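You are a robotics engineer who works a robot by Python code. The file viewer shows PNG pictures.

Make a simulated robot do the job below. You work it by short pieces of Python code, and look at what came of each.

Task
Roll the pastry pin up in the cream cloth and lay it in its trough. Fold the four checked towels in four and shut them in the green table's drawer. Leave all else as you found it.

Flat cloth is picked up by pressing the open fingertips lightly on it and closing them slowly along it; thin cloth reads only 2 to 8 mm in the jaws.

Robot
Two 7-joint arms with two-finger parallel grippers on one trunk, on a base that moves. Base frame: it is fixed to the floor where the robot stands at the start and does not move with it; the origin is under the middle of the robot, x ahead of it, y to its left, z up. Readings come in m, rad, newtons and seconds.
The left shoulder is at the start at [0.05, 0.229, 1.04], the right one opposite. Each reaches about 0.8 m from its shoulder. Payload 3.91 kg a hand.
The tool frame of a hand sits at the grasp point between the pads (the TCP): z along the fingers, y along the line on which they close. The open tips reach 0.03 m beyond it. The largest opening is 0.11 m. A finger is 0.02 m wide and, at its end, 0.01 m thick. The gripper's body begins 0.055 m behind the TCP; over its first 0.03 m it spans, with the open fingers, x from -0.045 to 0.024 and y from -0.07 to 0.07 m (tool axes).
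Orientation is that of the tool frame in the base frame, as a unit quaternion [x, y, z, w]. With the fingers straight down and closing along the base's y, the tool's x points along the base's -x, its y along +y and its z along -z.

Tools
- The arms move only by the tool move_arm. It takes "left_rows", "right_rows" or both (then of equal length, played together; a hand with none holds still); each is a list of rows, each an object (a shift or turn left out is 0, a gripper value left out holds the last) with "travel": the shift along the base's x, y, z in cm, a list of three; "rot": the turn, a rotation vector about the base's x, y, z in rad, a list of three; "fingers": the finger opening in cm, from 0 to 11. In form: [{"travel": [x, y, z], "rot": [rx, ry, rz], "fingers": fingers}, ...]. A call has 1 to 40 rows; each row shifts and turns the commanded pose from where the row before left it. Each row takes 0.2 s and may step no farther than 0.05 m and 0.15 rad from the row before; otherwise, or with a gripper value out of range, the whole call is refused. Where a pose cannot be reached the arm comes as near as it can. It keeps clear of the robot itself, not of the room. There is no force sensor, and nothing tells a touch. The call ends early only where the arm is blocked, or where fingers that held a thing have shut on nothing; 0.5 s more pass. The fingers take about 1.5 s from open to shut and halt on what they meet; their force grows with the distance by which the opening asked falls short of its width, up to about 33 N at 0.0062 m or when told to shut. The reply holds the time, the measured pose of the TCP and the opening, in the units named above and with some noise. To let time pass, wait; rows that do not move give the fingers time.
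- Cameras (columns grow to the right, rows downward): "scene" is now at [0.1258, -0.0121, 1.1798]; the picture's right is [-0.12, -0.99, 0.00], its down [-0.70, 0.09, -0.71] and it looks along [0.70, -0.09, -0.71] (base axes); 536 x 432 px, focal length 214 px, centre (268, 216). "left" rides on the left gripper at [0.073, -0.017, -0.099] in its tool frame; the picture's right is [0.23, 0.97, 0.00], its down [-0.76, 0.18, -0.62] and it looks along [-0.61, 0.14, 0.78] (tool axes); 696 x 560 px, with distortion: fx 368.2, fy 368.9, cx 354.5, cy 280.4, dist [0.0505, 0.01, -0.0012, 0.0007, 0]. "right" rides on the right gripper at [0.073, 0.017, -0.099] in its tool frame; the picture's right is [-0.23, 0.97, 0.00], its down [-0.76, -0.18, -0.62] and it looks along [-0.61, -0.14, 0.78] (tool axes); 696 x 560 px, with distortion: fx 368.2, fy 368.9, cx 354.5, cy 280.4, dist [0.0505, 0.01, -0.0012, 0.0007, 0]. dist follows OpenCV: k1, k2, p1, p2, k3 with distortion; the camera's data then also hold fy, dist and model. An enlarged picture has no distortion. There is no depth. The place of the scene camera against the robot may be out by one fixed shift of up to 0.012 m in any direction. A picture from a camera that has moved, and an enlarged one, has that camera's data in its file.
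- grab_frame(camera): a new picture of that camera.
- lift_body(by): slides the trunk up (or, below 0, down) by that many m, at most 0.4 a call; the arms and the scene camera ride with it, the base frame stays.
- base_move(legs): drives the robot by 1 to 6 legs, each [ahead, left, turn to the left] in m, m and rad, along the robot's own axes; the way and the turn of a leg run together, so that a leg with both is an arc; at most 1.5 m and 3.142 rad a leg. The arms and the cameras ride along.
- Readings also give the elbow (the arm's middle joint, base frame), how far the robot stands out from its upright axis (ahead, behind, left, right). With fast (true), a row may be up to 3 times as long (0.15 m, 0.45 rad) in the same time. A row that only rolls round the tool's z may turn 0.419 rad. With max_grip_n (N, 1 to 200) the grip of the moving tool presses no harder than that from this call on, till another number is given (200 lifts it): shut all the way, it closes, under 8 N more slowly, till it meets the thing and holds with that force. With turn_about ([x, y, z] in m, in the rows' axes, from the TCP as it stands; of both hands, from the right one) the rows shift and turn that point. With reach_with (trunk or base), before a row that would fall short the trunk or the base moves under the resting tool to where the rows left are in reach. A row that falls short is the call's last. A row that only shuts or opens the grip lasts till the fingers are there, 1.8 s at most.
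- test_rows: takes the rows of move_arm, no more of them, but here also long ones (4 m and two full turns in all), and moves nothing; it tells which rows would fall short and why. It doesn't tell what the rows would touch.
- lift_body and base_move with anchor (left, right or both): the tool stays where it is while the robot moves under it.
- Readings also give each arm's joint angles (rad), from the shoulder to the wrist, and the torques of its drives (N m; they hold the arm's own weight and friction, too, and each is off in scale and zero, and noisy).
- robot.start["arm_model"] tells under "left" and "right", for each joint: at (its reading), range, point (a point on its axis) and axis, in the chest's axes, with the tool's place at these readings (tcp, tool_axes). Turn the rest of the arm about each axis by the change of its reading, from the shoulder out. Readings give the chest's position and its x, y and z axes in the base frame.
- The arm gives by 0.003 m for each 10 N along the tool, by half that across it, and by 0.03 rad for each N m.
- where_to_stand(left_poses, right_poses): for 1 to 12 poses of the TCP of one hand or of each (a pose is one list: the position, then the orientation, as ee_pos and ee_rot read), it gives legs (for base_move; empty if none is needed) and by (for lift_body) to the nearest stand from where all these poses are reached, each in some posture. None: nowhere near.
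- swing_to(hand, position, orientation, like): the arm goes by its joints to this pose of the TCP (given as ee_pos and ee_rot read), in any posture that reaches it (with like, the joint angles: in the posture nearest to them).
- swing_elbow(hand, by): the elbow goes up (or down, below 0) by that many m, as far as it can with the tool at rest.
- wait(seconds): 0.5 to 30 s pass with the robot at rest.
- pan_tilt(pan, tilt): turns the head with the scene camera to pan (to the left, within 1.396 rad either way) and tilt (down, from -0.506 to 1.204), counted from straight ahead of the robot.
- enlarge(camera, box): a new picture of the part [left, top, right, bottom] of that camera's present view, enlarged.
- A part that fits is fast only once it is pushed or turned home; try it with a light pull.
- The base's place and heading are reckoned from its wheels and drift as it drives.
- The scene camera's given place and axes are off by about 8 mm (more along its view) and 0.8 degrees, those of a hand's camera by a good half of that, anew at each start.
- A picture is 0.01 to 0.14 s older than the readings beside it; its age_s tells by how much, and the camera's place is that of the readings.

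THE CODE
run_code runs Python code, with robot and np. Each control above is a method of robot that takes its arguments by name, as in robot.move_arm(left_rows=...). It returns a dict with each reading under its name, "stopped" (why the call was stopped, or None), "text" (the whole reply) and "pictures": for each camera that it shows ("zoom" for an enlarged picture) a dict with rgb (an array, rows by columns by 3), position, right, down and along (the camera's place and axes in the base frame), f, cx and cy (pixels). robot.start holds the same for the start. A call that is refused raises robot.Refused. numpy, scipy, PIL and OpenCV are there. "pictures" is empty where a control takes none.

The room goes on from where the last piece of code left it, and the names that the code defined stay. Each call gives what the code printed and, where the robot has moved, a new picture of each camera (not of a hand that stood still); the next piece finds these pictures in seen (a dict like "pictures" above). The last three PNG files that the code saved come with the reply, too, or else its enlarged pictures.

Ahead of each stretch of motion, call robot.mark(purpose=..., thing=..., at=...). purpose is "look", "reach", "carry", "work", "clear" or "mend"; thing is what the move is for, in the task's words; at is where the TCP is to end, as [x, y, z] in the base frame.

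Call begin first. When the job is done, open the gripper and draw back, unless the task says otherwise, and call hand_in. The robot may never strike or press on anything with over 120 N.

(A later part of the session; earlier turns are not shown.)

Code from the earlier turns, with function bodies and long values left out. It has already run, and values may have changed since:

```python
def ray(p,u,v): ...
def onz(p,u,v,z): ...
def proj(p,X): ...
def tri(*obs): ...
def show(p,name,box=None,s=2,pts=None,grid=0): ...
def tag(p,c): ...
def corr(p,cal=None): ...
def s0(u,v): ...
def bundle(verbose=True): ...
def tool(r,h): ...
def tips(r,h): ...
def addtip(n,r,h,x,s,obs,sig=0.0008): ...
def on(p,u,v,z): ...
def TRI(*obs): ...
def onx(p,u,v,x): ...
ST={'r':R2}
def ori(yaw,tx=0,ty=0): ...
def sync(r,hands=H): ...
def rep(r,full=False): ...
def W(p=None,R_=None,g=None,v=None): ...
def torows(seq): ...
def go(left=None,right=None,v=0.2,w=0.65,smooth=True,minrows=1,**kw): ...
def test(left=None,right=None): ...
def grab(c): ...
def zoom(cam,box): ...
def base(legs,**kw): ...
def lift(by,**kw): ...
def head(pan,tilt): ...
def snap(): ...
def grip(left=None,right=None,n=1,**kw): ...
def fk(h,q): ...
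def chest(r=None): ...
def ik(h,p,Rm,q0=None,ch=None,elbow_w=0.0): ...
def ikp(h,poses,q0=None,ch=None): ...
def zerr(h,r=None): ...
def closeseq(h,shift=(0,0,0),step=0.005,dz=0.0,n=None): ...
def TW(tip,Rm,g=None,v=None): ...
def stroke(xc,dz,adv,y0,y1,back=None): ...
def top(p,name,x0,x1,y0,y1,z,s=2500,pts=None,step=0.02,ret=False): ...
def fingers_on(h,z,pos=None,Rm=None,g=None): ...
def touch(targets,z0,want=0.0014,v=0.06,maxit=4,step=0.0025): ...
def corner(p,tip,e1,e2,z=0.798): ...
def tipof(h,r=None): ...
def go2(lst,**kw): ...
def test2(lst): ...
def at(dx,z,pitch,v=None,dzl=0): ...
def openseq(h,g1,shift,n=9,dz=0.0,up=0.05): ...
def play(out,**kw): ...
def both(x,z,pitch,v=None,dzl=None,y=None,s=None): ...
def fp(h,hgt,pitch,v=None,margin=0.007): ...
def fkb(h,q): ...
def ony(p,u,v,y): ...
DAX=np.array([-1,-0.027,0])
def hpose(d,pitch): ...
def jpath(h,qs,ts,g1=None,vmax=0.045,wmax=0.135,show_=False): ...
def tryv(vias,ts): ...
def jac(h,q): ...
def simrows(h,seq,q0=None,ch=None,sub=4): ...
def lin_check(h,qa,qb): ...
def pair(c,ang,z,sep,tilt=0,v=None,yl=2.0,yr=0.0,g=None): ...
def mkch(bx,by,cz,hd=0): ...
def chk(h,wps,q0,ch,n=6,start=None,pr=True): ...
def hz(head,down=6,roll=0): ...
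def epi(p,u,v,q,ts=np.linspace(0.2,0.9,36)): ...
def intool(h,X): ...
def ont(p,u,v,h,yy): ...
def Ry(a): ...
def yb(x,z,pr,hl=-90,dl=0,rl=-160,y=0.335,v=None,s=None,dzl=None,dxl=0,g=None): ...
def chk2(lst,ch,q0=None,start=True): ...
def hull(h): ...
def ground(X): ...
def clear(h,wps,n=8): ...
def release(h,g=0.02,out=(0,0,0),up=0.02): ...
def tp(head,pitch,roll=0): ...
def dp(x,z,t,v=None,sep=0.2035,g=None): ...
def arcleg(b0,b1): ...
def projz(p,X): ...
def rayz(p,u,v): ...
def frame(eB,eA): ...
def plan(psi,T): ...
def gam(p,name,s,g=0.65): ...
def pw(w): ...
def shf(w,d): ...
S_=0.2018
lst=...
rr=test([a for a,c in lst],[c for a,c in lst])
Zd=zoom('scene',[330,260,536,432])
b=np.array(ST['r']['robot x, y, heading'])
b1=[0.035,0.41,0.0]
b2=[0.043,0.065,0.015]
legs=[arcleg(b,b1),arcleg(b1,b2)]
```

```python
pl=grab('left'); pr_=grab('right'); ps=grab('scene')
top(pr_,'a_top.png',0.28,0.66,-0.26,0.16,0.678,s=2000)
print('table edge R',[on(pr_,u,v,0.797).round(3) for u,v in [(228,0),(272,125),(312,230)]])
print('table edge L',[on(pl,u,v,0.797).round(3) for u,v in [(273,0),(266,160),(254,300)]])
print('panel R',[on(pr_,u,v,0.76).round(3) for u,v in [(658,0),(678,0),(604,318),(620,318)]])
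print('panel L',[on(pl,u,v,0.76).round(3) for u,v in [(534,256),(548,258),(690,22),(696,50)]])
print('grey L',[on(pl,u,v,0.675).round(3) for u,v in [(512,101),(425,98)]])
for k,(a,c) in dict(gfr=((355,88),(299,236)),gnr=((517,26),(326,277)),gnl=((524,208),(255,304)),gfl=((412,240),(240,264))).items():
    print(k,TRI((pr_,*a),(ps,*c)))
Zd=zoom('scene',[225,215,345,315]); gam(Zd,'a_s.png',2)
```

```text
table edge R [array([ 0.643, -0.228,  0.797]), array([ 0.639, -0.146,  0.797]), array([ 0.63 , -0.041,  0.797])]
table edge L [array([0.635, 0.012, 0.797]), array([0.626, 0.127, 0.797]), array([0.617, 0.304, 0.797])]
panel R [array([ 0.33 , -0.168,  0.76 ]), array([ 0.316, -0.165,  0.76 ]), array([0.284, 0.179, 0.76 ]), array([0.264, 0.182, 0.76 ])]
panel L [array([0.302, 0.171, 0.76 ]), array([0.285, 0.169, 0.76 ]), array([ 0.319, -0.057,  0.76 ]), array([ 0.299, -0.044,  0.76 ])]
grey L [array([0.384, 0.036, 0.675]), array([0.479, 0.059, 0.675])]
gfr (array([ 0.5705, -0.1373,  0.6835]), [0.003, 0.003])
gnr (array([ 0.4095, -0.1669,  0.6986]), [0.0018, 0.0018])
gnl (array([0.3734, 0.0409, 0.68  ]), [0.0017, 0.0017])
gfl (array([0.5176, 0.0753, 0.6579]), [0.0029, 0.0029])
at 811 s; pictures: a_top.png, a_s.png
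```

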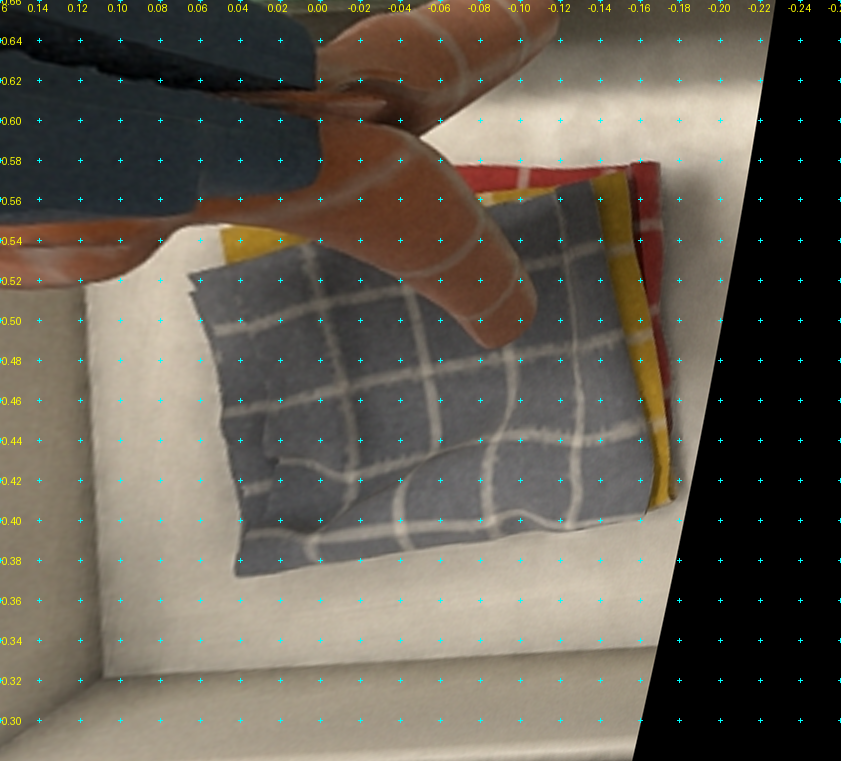

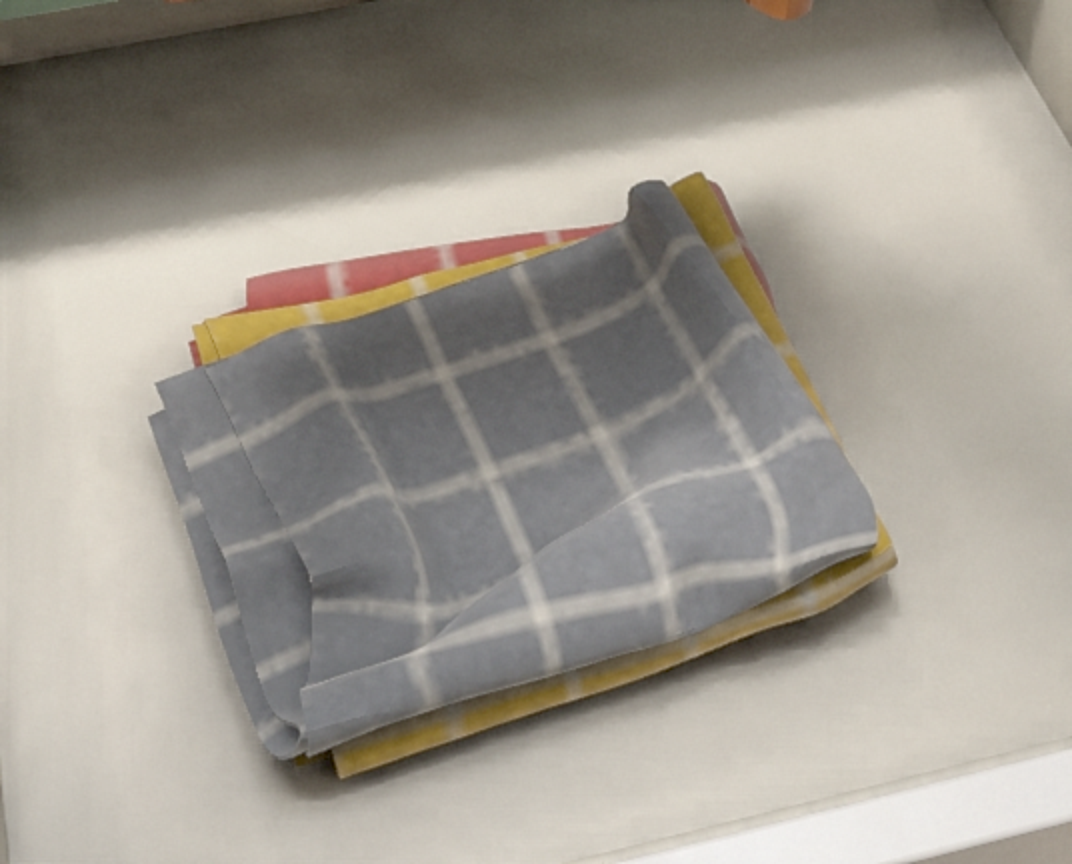

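```python
def dpo(x,z,t,v=None,sep=0.2015,g=None,ang=-86.5,y=-0.056): return pair((x,y),ang,z,sep,tilt=t,v=v,yl=0.3,yr=0.0,g=g)
l1=[dpo(0.56,0.93,12),dpo(0.585,0.862,22)]
l2=[dpo(0.565,0.828,23),dpo(0.525,0.805,24),dpo(0.478,0.772,24),dpo(0.447,0.738,24),dpo(0.43,0.708,24)]
chk2(l1+l2,chest())
rr=test([a for a,c in l1+l2],[c for a,c in l1+l2])
if 'every row' in rr['text']:
    robot.mark(purpose="carry", thing="orange checked towel", at=[0.424,-0.157,0.735])
    go2(l1,v=0.1)
    _=zoom('scene',[215,170,355,315]); Zd=zoom('scene',[215,170,355,315]); gam(Zd,'a_s.png',2)
```

```text
left [0.548 0.045 0.959] [ 1.84  0.1  -1.88  1.44 -1.47  1.28 -0.21] [np.float64(0.0), np.float64(0.0), array([0.395, 0.316, 1.208])]
  left [0.568 0.045 0.89 ] [ 1.76  0.06 -2.01  1.47 -1.74  1.1  -0.03] [np.float64(0.0), np.float64(0.0), array([0.402, 0.307, 1.179])]
  left [0.547 0.045 0.856] [ 1.72  0.05 -2.07  1.54 -1.85  1.06  0.1 ] [np.float64(0.0), np.float64(0.0), array([0.404, 0.304, 1.165])]
  left [0.507 0.045 0.832] [ 1.7   0.05 -2.11  1.68 -1.97  1.07  0.29] [np.float64(0.0), np.float64(0.0), array([0.404, 0.302, 1.159])]
  left [0.46  0.045 0.799] [ 1.64  0.02 -2.16  1.79 -2.1   1.11  0.47] [np.float64(0.0), np.float64(0.0), array([0.406, 0.294, 1.139])]
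  left [0.429 0.045 0.765] [ 1.56 -0.02 -2.21  1.81 -2.21  1.13  0.59] [np.float64(0.0), np.float64(0.0), array([0.405, 0.283, 1.114])]
  left [0.412 0.045 0.735] [ 1.48 -0.05 -2.25  1.79 -2.28  1.14  0.66] [np.float64(0.0), np.float64(0.0), array([0.402, 0.275, 1.09 ])]
  right [ 0.56  -0.157  0.959] [ 1.78  0.88 -1.8   1.79 -1.62  1.35  2.45] [np.float64(0.0), np.float64(0.0), array([ 0.322, -0.381,  1.17 ])]
  right [ 0.58  -0.157  0.89 ] [ 1.64  0.88 -1.87  1.82 -1.93  1.12  2.58] [np.float64(0.0), np.float64(0.0), array([ 0.324, -0.382,  1.14 ])]
  right [ 0.559 -0.157  0.856] [ 1.58  0.91 -1.91  1.88 -2.06  1.07  2.68] [np.float64(0.0), np.float64(0.0), array([ 0.318, -0.388,  1.126])]
  right [ 0.519 -0.157  0.832] [ 1.53  0.97 -1.95  2.03 -2.22  1.07  2.82] [np.float64(0.0), np.float64(0.0), array([ 0.303, -0.4  ,  1.114])]
  right [ 0.472 -0.157  0.799] [ 1.43  1.02 -1.98  2.14 -2.4   1.07  2.95] [np.float64(0.0), np.float64(0.0), array([ 0.289, -0.41 ,  1.096])]
  right [ 0.441 -0.157  0.765] [ 1.12  1.06 -1.79  2.17 -2.57  1.13  2.95] [np.float64(0.0), np.float64(0.0), array([ 0.264, -0.417,  1.053])]
  right [ 0.424 -0.157  0.735] [ 0.92  1.05 -1.68  2.15 -2.69  1.12  2.95] [np.float64(0.0), np.float64(0.0), array([ 0.249, -0.416,  1.025])]
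every row is in reach
t 813.9 stopped=None base=[0.05, 0.0653, 0.026] chest z 1.132
 left [0.5679 0.045  0.8893] err [ 0.3  0.4 -0.5] mm, 0.004 rad, grip 0.0022, q [1.75, 0.06, -2.01, 1.47, -1.74, 1.09, -0.04]
 right [ 0.5796 -0.1563  0.8899] err [-0.3  0.3  0.1] mm, 0.005 rad, grip 0.0024, q [1.64, 0.88, -1.87, 1.81, -1.93, 1.12, 2.59]
 ! left joints allow a turn about the tool's z of: [2.967, -3.142] | right joints allow a turn about the tool's z of: [0.349, -5.585]
at 815 s; pictures: scene, right, left, a_s.png
```

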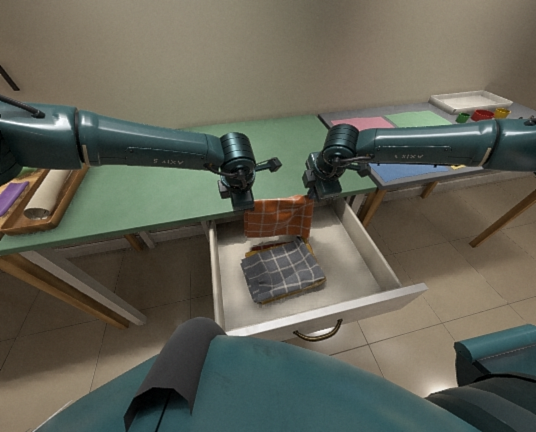

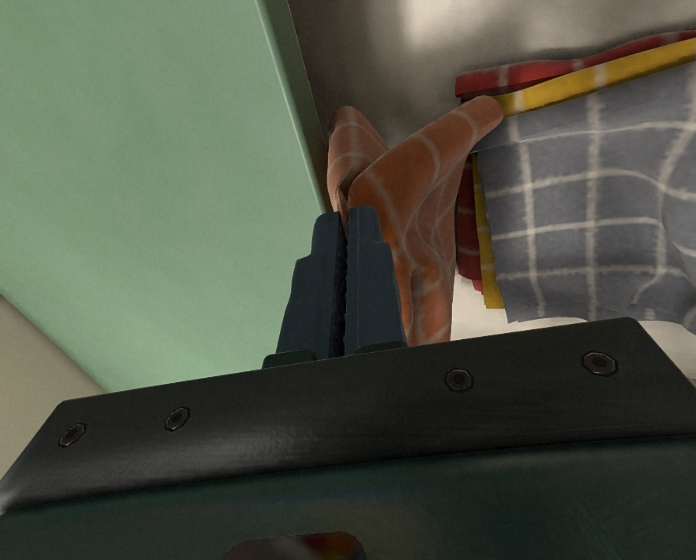

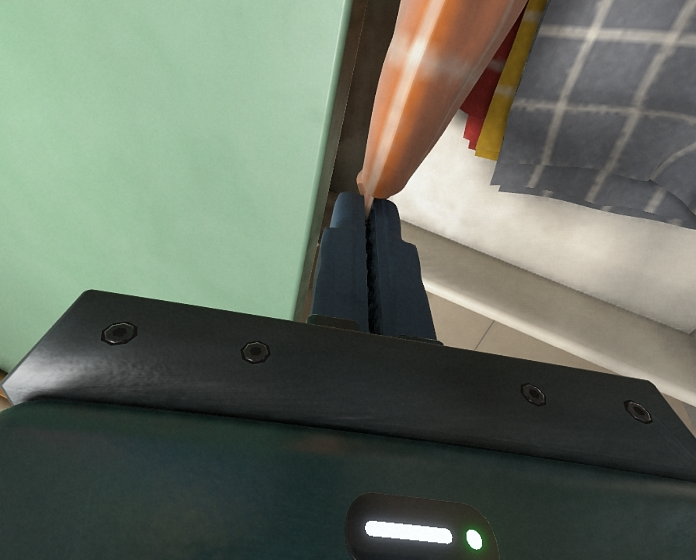

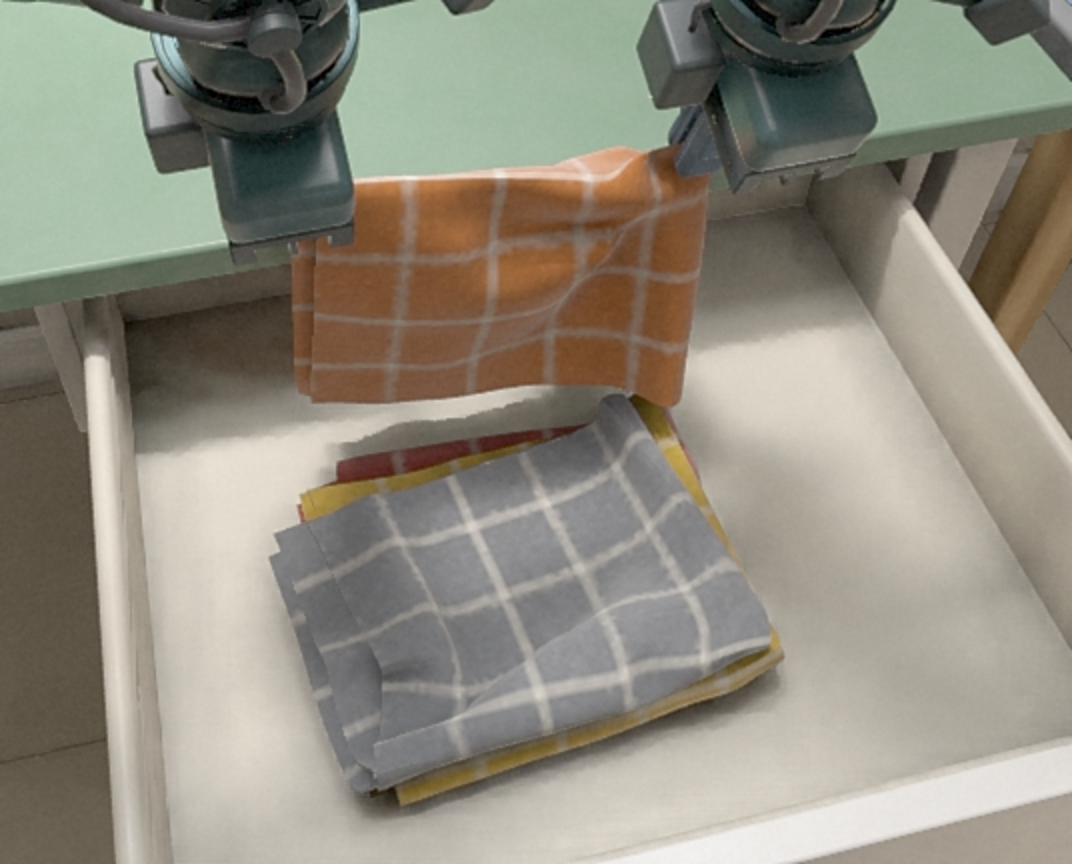

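```python
pr_=grab('right'); pl=grab('left')
print('near tube',TRI((pr_,497,108),(Zd,668/2,403/2)))
print('near left', TRI((pl,402,190),(Zd,312/2,402/2)))
print('near mid', TRI((pr_,458,200),(Zd,545/2,388/2)))
print(tipof('left'),tipof('right'))
Z1=zoom('right',[300,70,540,350]); gam(Z1,'a_r.png',1.5,0.55)
Z2=zoom('left',[320,0,580,230]); gam(Z2,'a_l.png',1.5,0.55)
```

```text
near tube (array([ 0.5512, -0.1545,  0.7007]), [0.0007, 0.0007])
near left (array([0.5725, 0.0561, 0.7415]), [0.022, 0.022])
near mid (array([ 0.574 , -0.0892,  0.7011]), [0.002, 0.002])
[0.57907046 0.04493737 0.86145728] [ 0.59077114 -0.1563948   0.86205765]
at 815 s; pictures: a_r.png, a_l.png
```

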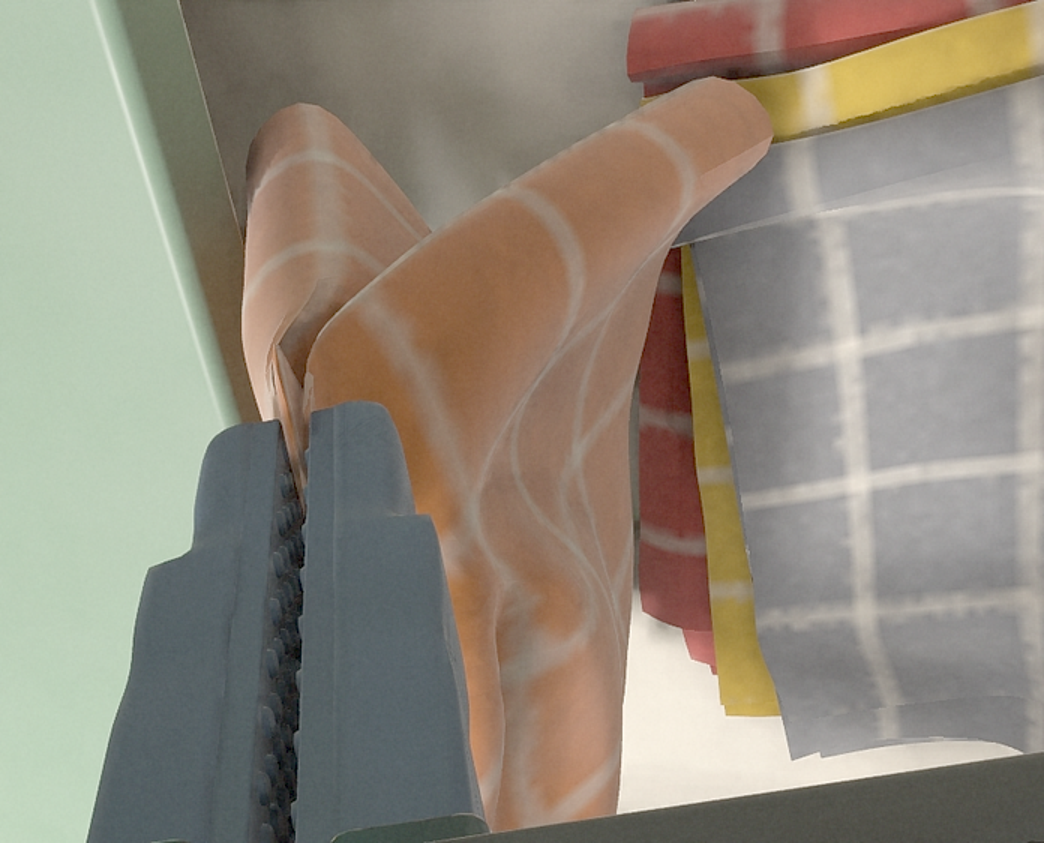

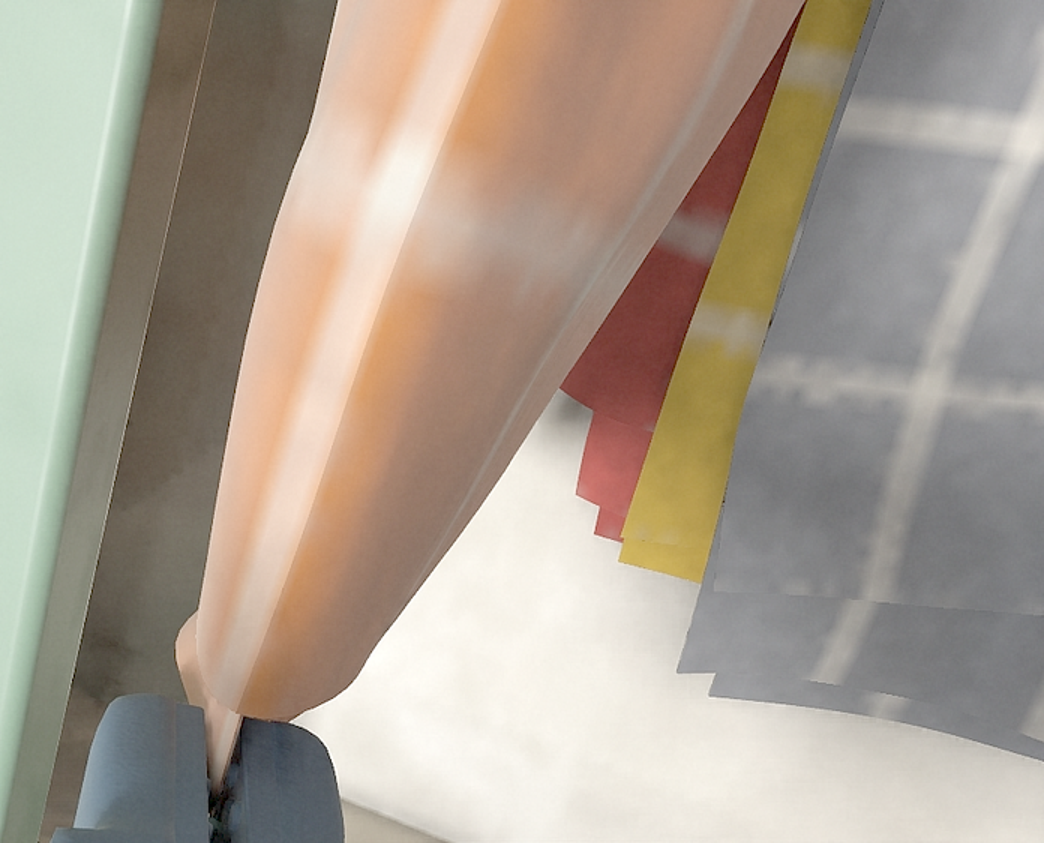

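```python
def two(xr,zr,xl,zl,t,tl=None,sep=0.2015,yr=-0.158,v=None):
    dy=np.sqrt(sep**2-(xr-xl)**2-(zr-zl)**2); ang=np.degrees(np.arctan2(-dy,xr-xl))
    return TW([xl,yr+dy,zl],ori(ang+0.3,t if tl is None else tl),None,v),TW([xr,yr,zr],ori(ang,t),None,v)
l2=[two(0.608,0.852,0.592,0.84,25),two(0.606,0.838,0.588,0.815,26),two(0.57,0.833,0.554,0.805,26),two(0.53,0.82,0.516,0.79,25),two(0.486,0.796,0.475,0.767,23),two(0.452,0.764,0.443,0.738,21,20),two(0.432,0.735,0.425,0.713,19,18),two(0.424,0.713,0.416,0.698,18,17)]
chk2(l2,chest())
rr=test([a for a,c in l2],[c for a,c in l2])
if 'every row' in rr['text']:
    robot.mark(purpose="carry", thing="orange checked towel", at=[0.415,-0.158,0.742])
    go2(l2,v=0.08)
    _=zoom('scene',[215,190,355,320]); Zd=zoom('scene',[215,190,355,320]); gam(Zd,'a_s.png',2)
```

```text
left [0.579 0.043 0.867] [ 1.71  0.03 -2.06  1.43 -1.83  1.05  0.03] [np.float64(0.0), np.float64(0.0), array([0.404, 0.298, 1.165])]
  left [0.575 0.041 0.842] [ 1.67  0.02 -2.09  1.43 -1.9   1.02  0.1 ] [np.float64(0.0), np.float64(0.0), array([0.405, 0.294, 1.152])]
  left [0.541 0.041 0.832] [ 1.67  0.02 -2.11  1.56 -1.97  1.04  0.23] [np.float64(0.0), np.float64(0.0), array([0.405, 0.296, 1.153])]
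  left [0.503 0.041 0.817] [ 1.66  0.02 -2.13  1.66 -2.03  1.07  0.34] [np.float64(0.0), np.float64(0.0), array([0.405, 0.295, 1.149])]
  left [0.463 0.041 0.795] [ 1.62  0.01 -2.16  1.75 -2.08  1.09  0.44] [np.float64(0.0), np.float64(0.0), array([0.406, 0.291, 1.136])]
  left [0.433 0.042 0.766] [ 1.56 -0.01 -2.19  1.77 -2.11  1.09  0.48] [np.float64(0.0), np.float64(0.0), array([0.405, 0.286, 1.116])]
  left [0.416 0.042 0.742] [ 1.5  -0.03 -2.22  1.75 -2.13  1.07  0.5 ] [np.float64(0.0), np.float64(0.0), array([0.404, 0.281, 1.099])]
  left [0.407 0.043 0.727] [ 1.47 -0.03 -2.23  1.74 -2.15  1.06  0.51] [np.float64(0.0), np.float64(0.0), array([0.402, 0.279, 1.087])]
  right [ 0.595 -0.158  0.879] [ 1.61  0.87 -1.88  1.78 -2.    1.06  2.58] [np.float64(0.0), np.float64(0.0), array([ 0.328, -0.378,  1.135])]
  right [ 0.593 -0.158  0.865] [ 1.59  0.87 -1.9   1.78 -2.06  1.03  2.61] [np.float64(0.0), np.float64(0.0), array([ 0.328, -0.379,  1.128])]
  right [ 0.557 -0.158  0.86 ] [ 1.58  0.93 -1.91  1.93 -2.14  1.06  2.71] [np.float64(0.0), np.float64(0.0), array([ 0.312, -0.393,  1.126])]
  right [ 0.517 -0.158  0.847] [ 1.55  0.99 -1.94  2.06 -2.21  1.09  2.81] [np.float64(0.0), np.float64(0.0), array([ 0.298, -0.405,  1.121])]
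  right [ 0.474 -0.158  0.824] [ 1.49  1.04 -1.97  2.16 -2.3   1.1   2.91] [np.float64(0.0), np.float64(0.0), array([ 0.286, -0.413,  1.11 ])]
  right [ 0.441 -0.158  0.792] [ 1.33  1.06 -1.92  2.2  -2.41  1.12  2.95] [np.float64(0.0), np.float64(0.0), array([ 0.274, -0.418,  1.084])]
  right [ 0.422 -0.158  0.763] [ 1.15  1.06 -1.83  2.19 -2.48  1.13  2.95] [np.float64(0.0), np.float64(0.0), array([ 0.264, -0.418,  1.059])]
  right [ 0.415 -0.158  0.742] [ 1.08  1.05 -1.81  2.15 -2.52  1.11  2.95] [np.float64(0.0), np.float64(0.0), array([ 0.262, -0.415,  1.047])]
every row is in reach
t 820.0 stopped=None base=[0.05, 0.0653, 0.026] chest z 1.130
 left [0.4078 0.0428 0.7265] err [ 0.6  0.  -0.2] mm, 0.002 rad, grip 0.0022, q [1.48, -0.04, -2.24, 1.74, -2.14, 1.05, 0.52]
 right [ 0.4144 -0.1582  0.7419] err [-0.3 -0.2  0.4] mm, 0.005 rad, grip 0.0024, q [1.08, 1.05, -1.81, 2.15, -2.51, 1.12, 2.95]
 ! left joints allow a turn about the tool's z of: [3.665, -3.142] | right joints allow a turn about the tool's z of: [0.175, -6.283]
at 820 s; pictures: scene, right, left, a_s.png
```

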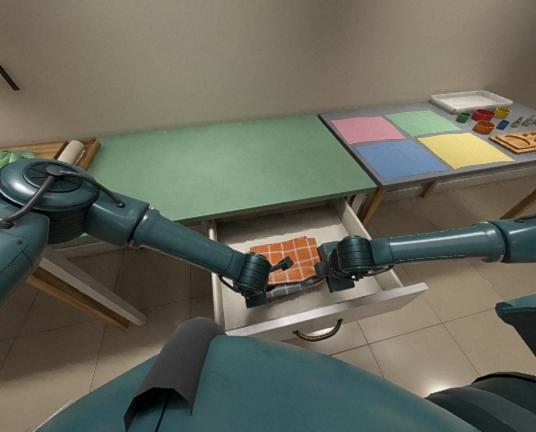

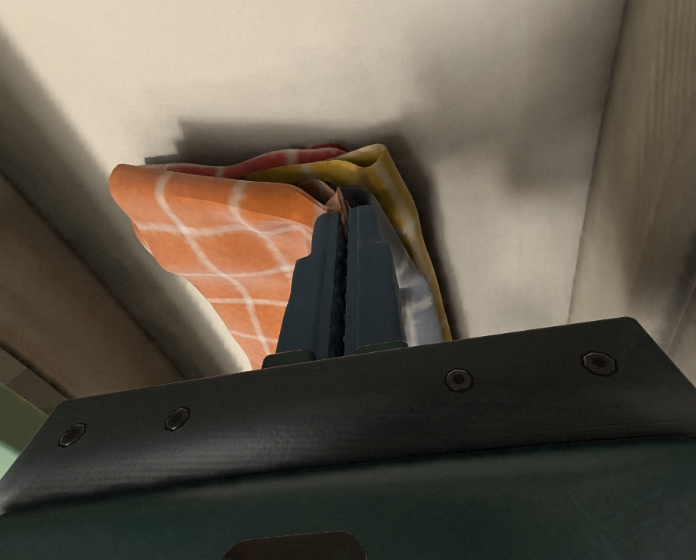

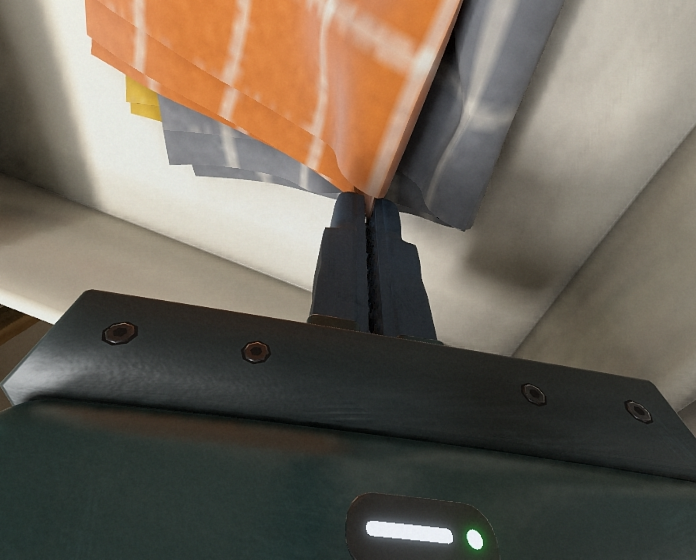

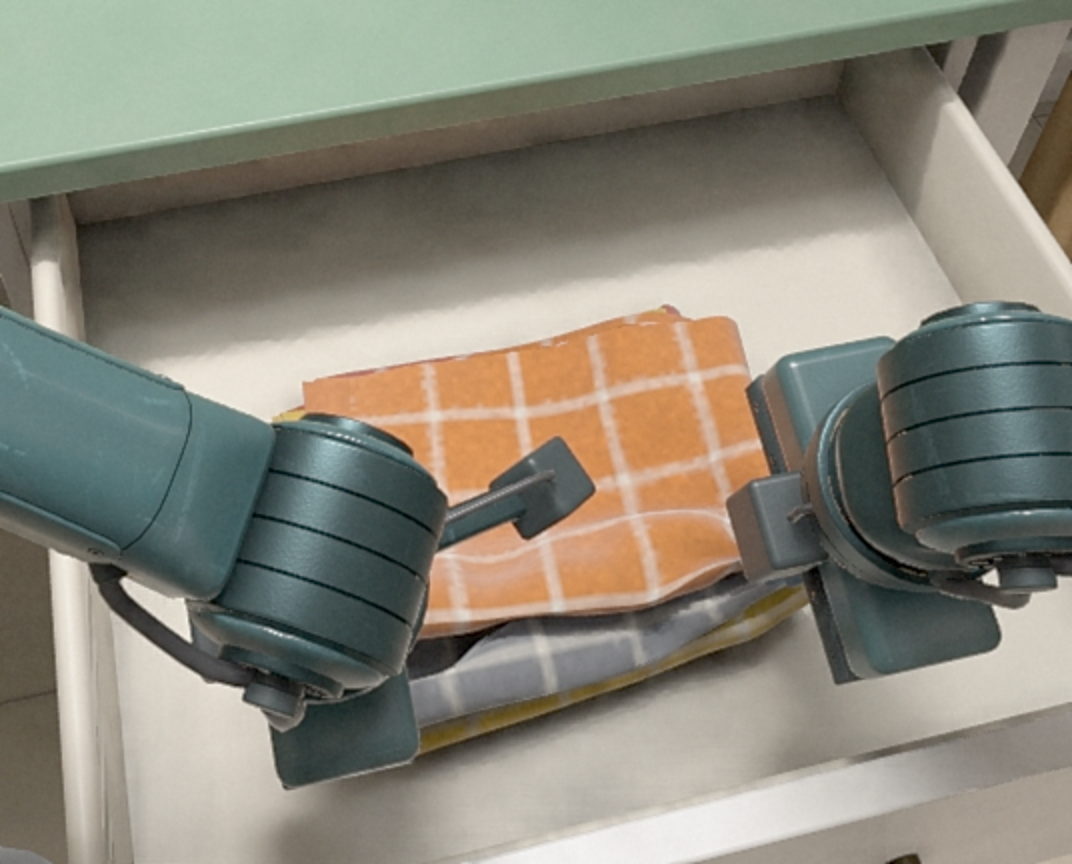

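```python
Z1=zoom('right',[90,110,420,330]); gam(Z1,'a_r.png',1.6,0.6)
Z2=zoom('left',[60,0,400,220]); gam(Z2,'a_l.png',1.6,0.7)
Z3=zoom('scene',[240,225,330,265]); gam(Z3,'a_s.png',2,0.7)
```

```text
at 820 s; pictures: a_r.png, a_l.png, a_s.png
```

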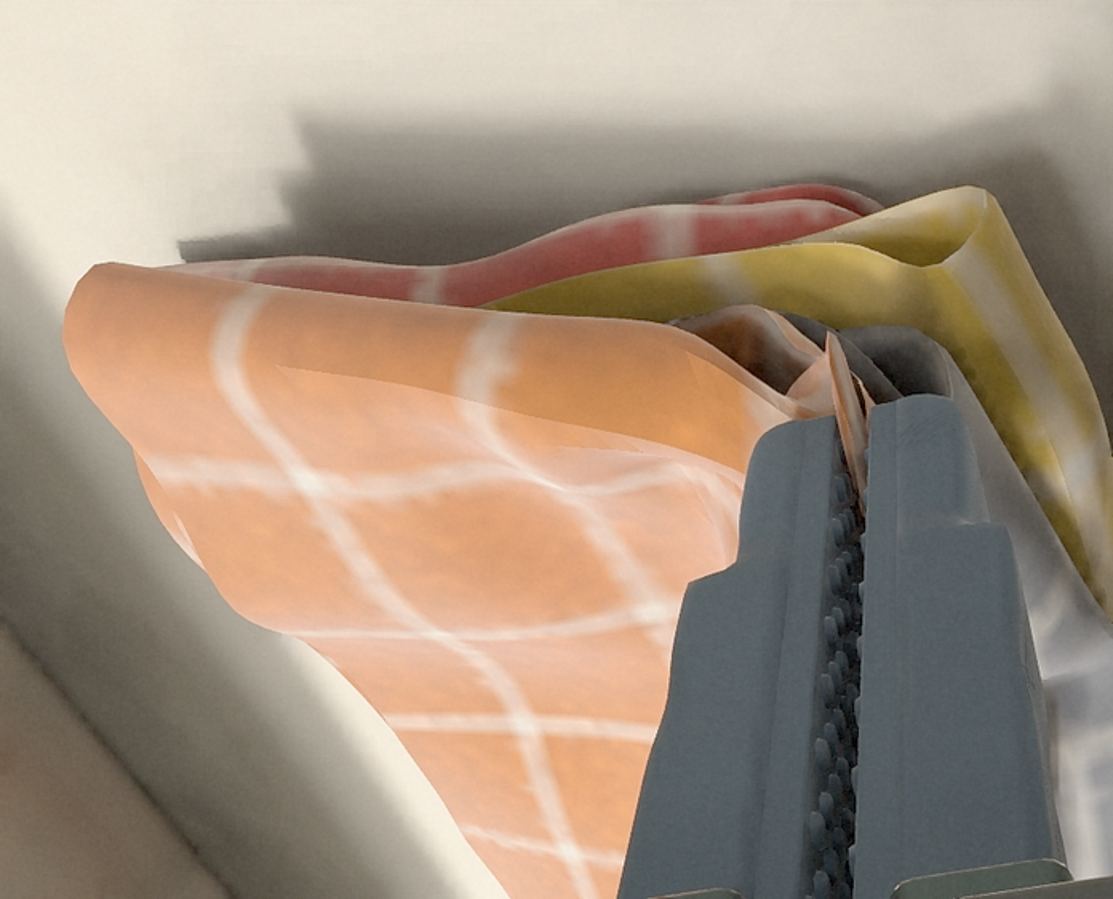

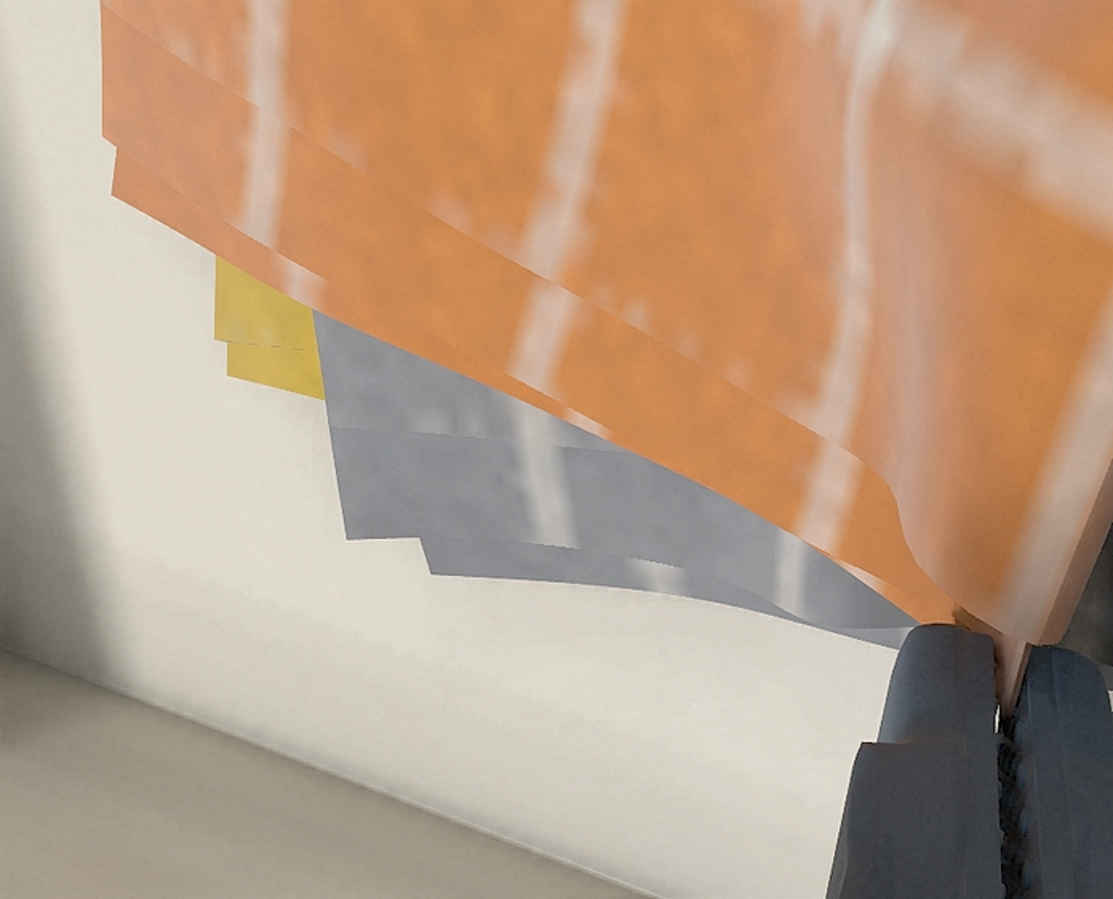

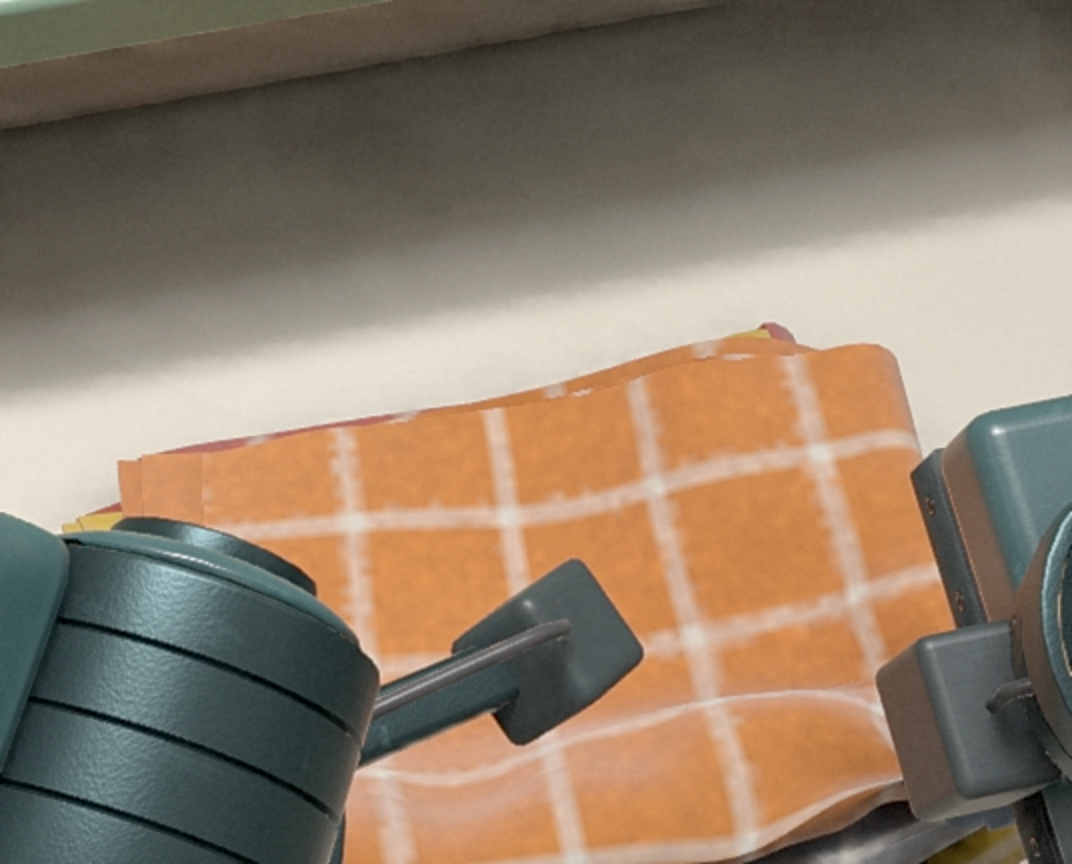

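```python
robot.mark(purpose="clear", thing="orange checked towel", at=[0.43,-0.17,0.89])
grip(left=0.028,right=0.028)
l3=[two(0.420,0.745,0.412,0.732,17,16),(TW([0.43,0.06,0.80],ori(-86,10)),TW([0.437,-0.17,0.80],ori(-80,11))),(TW([0.44,0.10,0.87],ori(-80,4)),TW([0.43,-0.19,0.865],ori(-62,6)))]
go2(l3,v=0.12)
_=zoom('scene',[225,215,345,315]); Zd=zoom('scene',[225,215,345,315]); gam(Zd,'a_s.png',2,0.8)
pr_=grab('right'); top(pr_,'a_top.png',0.28,0.66,-0.26,0.16,0.685,s=2000)
```

```text
t 820.8 stopped=None base=[0.05, 0.0653, 0.026] chest z 1.130
 left [0.4077 0.0427 0.7265] err [ 0.5 -0.1 -0.2] mm, 0.002 rad, grip 0.0281, q [1.48, -0.04, -2.24, 1.74, -2.14, 1.05, 0.52]
 right [ 0.4143 -0.1583  0.7419] err [-0.4 -0.3  0.4] mm, 0.005 rad, grip 0.0286, q [1.08, 1.05, -1.81, 2.15, -2.51, 1.12, 2.95]
 ! left joints allow a turn about the tool's z of: [3.665, -3.142] | right joints allow a turn about the tool's z of: [0.175, -6.283]
t 823.4 stopped=None base=[0.05, 0.0653, 0.026] chest z 1.130
 left [0.4385 0.1003 0.9003] err [0.6 0.3 0.4] mm, 0.004 rad, grip 0.0281, q [1.81, 0.3, -1.96, 1.9, -1.52, 1.2, 0.14]
 right [ 0.4267 -0.19    0.8951] err [-0.2  0.   0.3] mm, 0.006 rad, grip 0.0286, q [1.46, 1.2, -1.62, 2.22, -1.78, 1.43, 2.15]
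 ! left joints allow a turn about the tool's z of: [3.142, -2.793] | right joints allow a turn about the tool's z of: [0.873, -5.061]
at 823 s; pictures: scene, right, left, a_s.png, a_top.png
```

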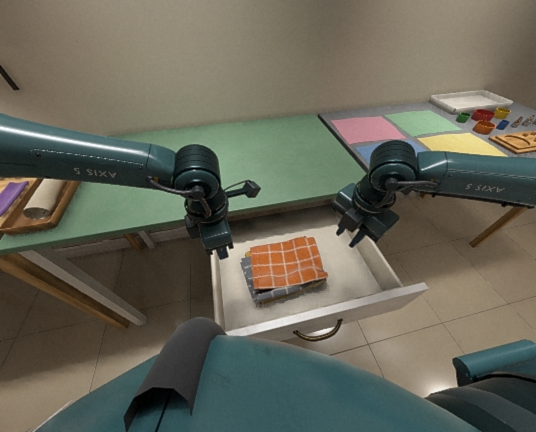

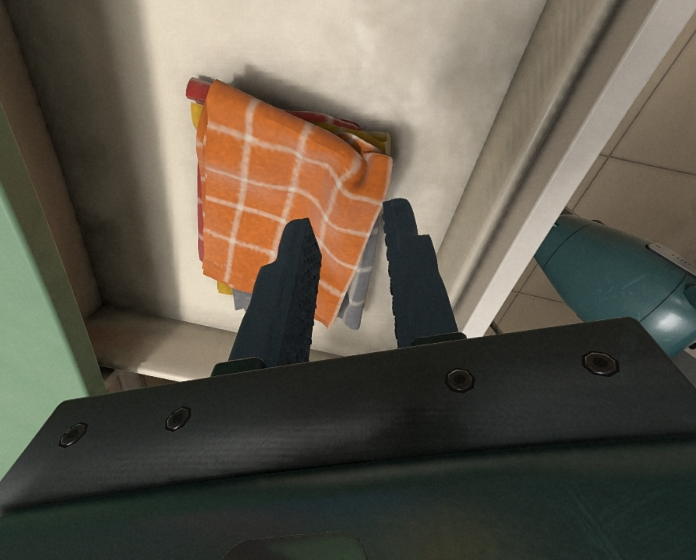

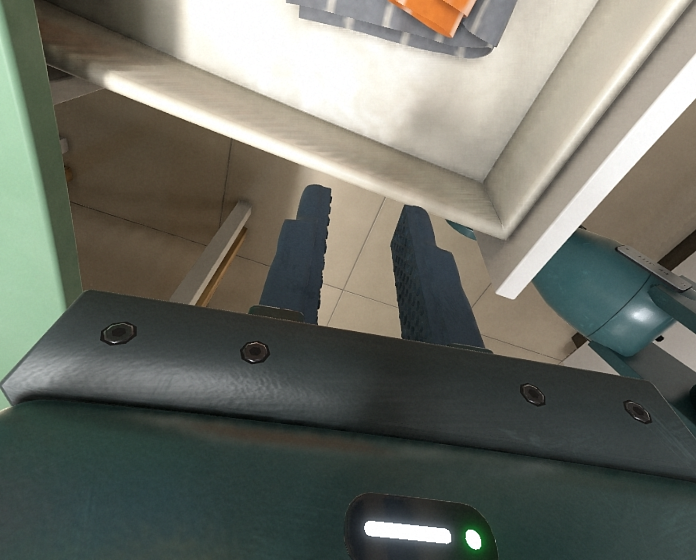

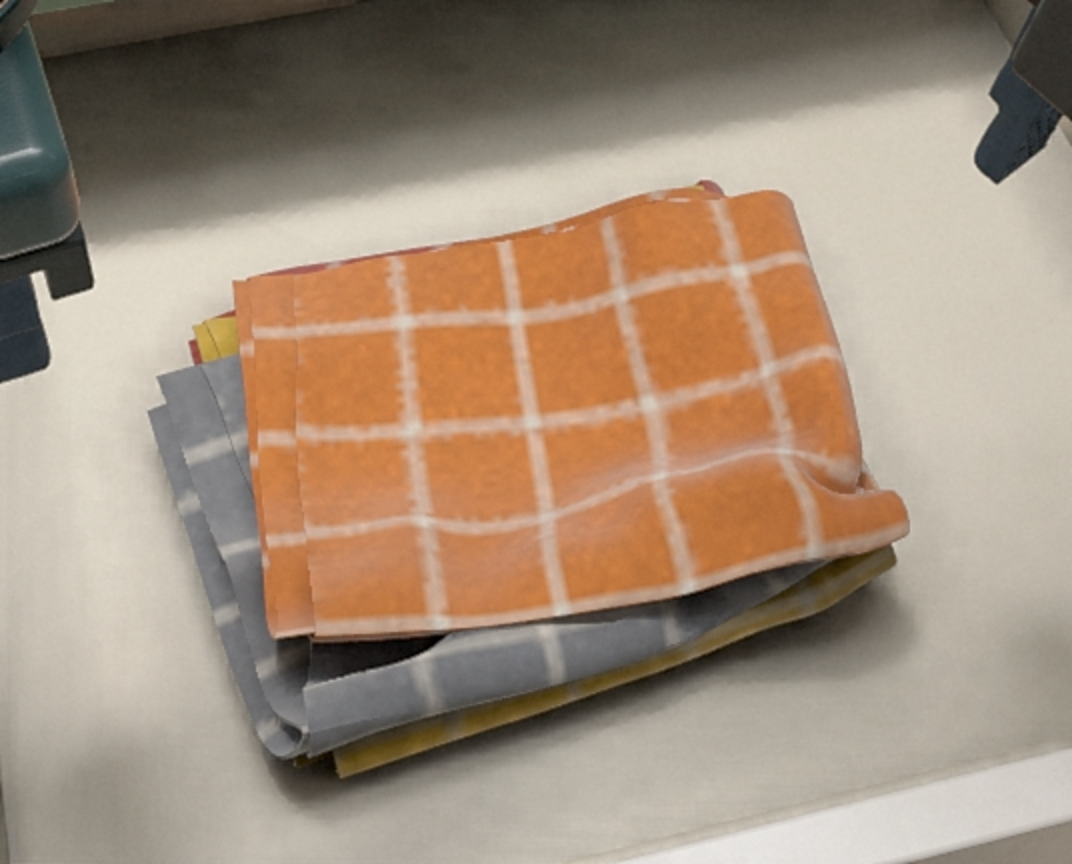

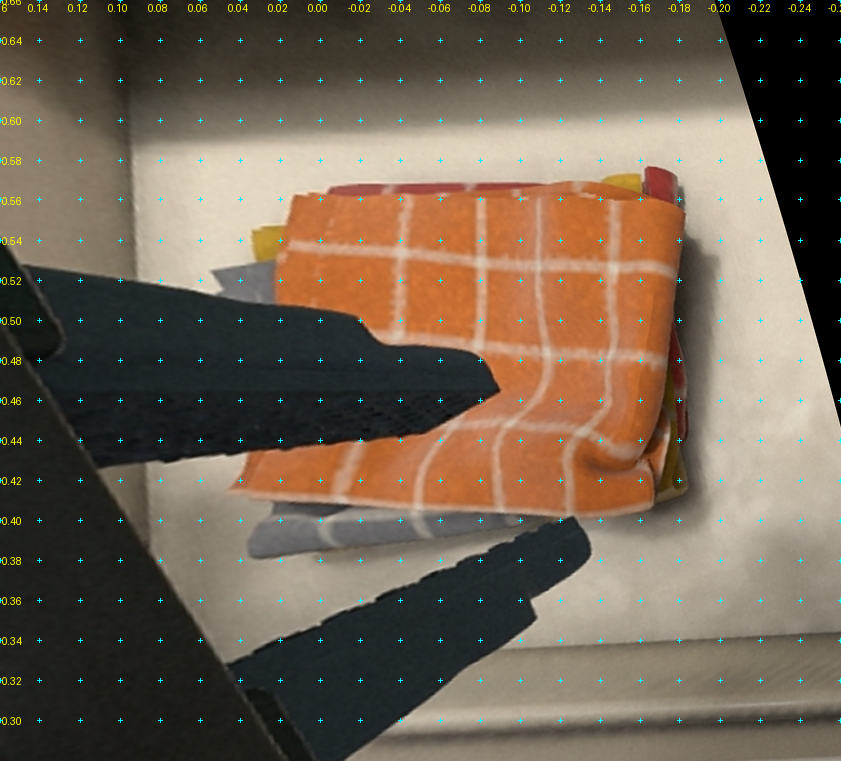

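```python
Z1=zoom('right',[170,60,420,260]); gam(Z1,'a_r.png',1.6,0.8)
Zh=zoom('scene',[215,270,440,360]); gam(Zh,'a_s.png',2,0.8)
print(DAX)
for k,(a,c) in dict(nr=((391,158),(905,520)),fr=((214,81),(785,195)),X1=((247,136),(738,270)),X3=((325,163),(785,452))).items():
    print(k,TRI((pr_,*a),(Zd,c[0]/2,c[1]/2)))
Z2=zoom('left',[0,0,260,300]); gam(Z2,'a_l.png',1.4,0.6)
```

```text
[-1.    -0.027  0.   ]
nr (array([ 0.4094, -0.1723,  0.7062]), [0.0002, 0.0002])
fr (array([ 0.5544, -0.1811,  0.6875]), [0.0003, 0.0003])
X1 (array([ 0.5237, -0.151 ,  0.6918]), [0.0017, 0.0017])
X3 (array([ 0.4561, -0.1468,  0.6821]), [0.0047, 0.0047])
at 823 s; pictures: a_r.png, a_s.png, a_l.png
```

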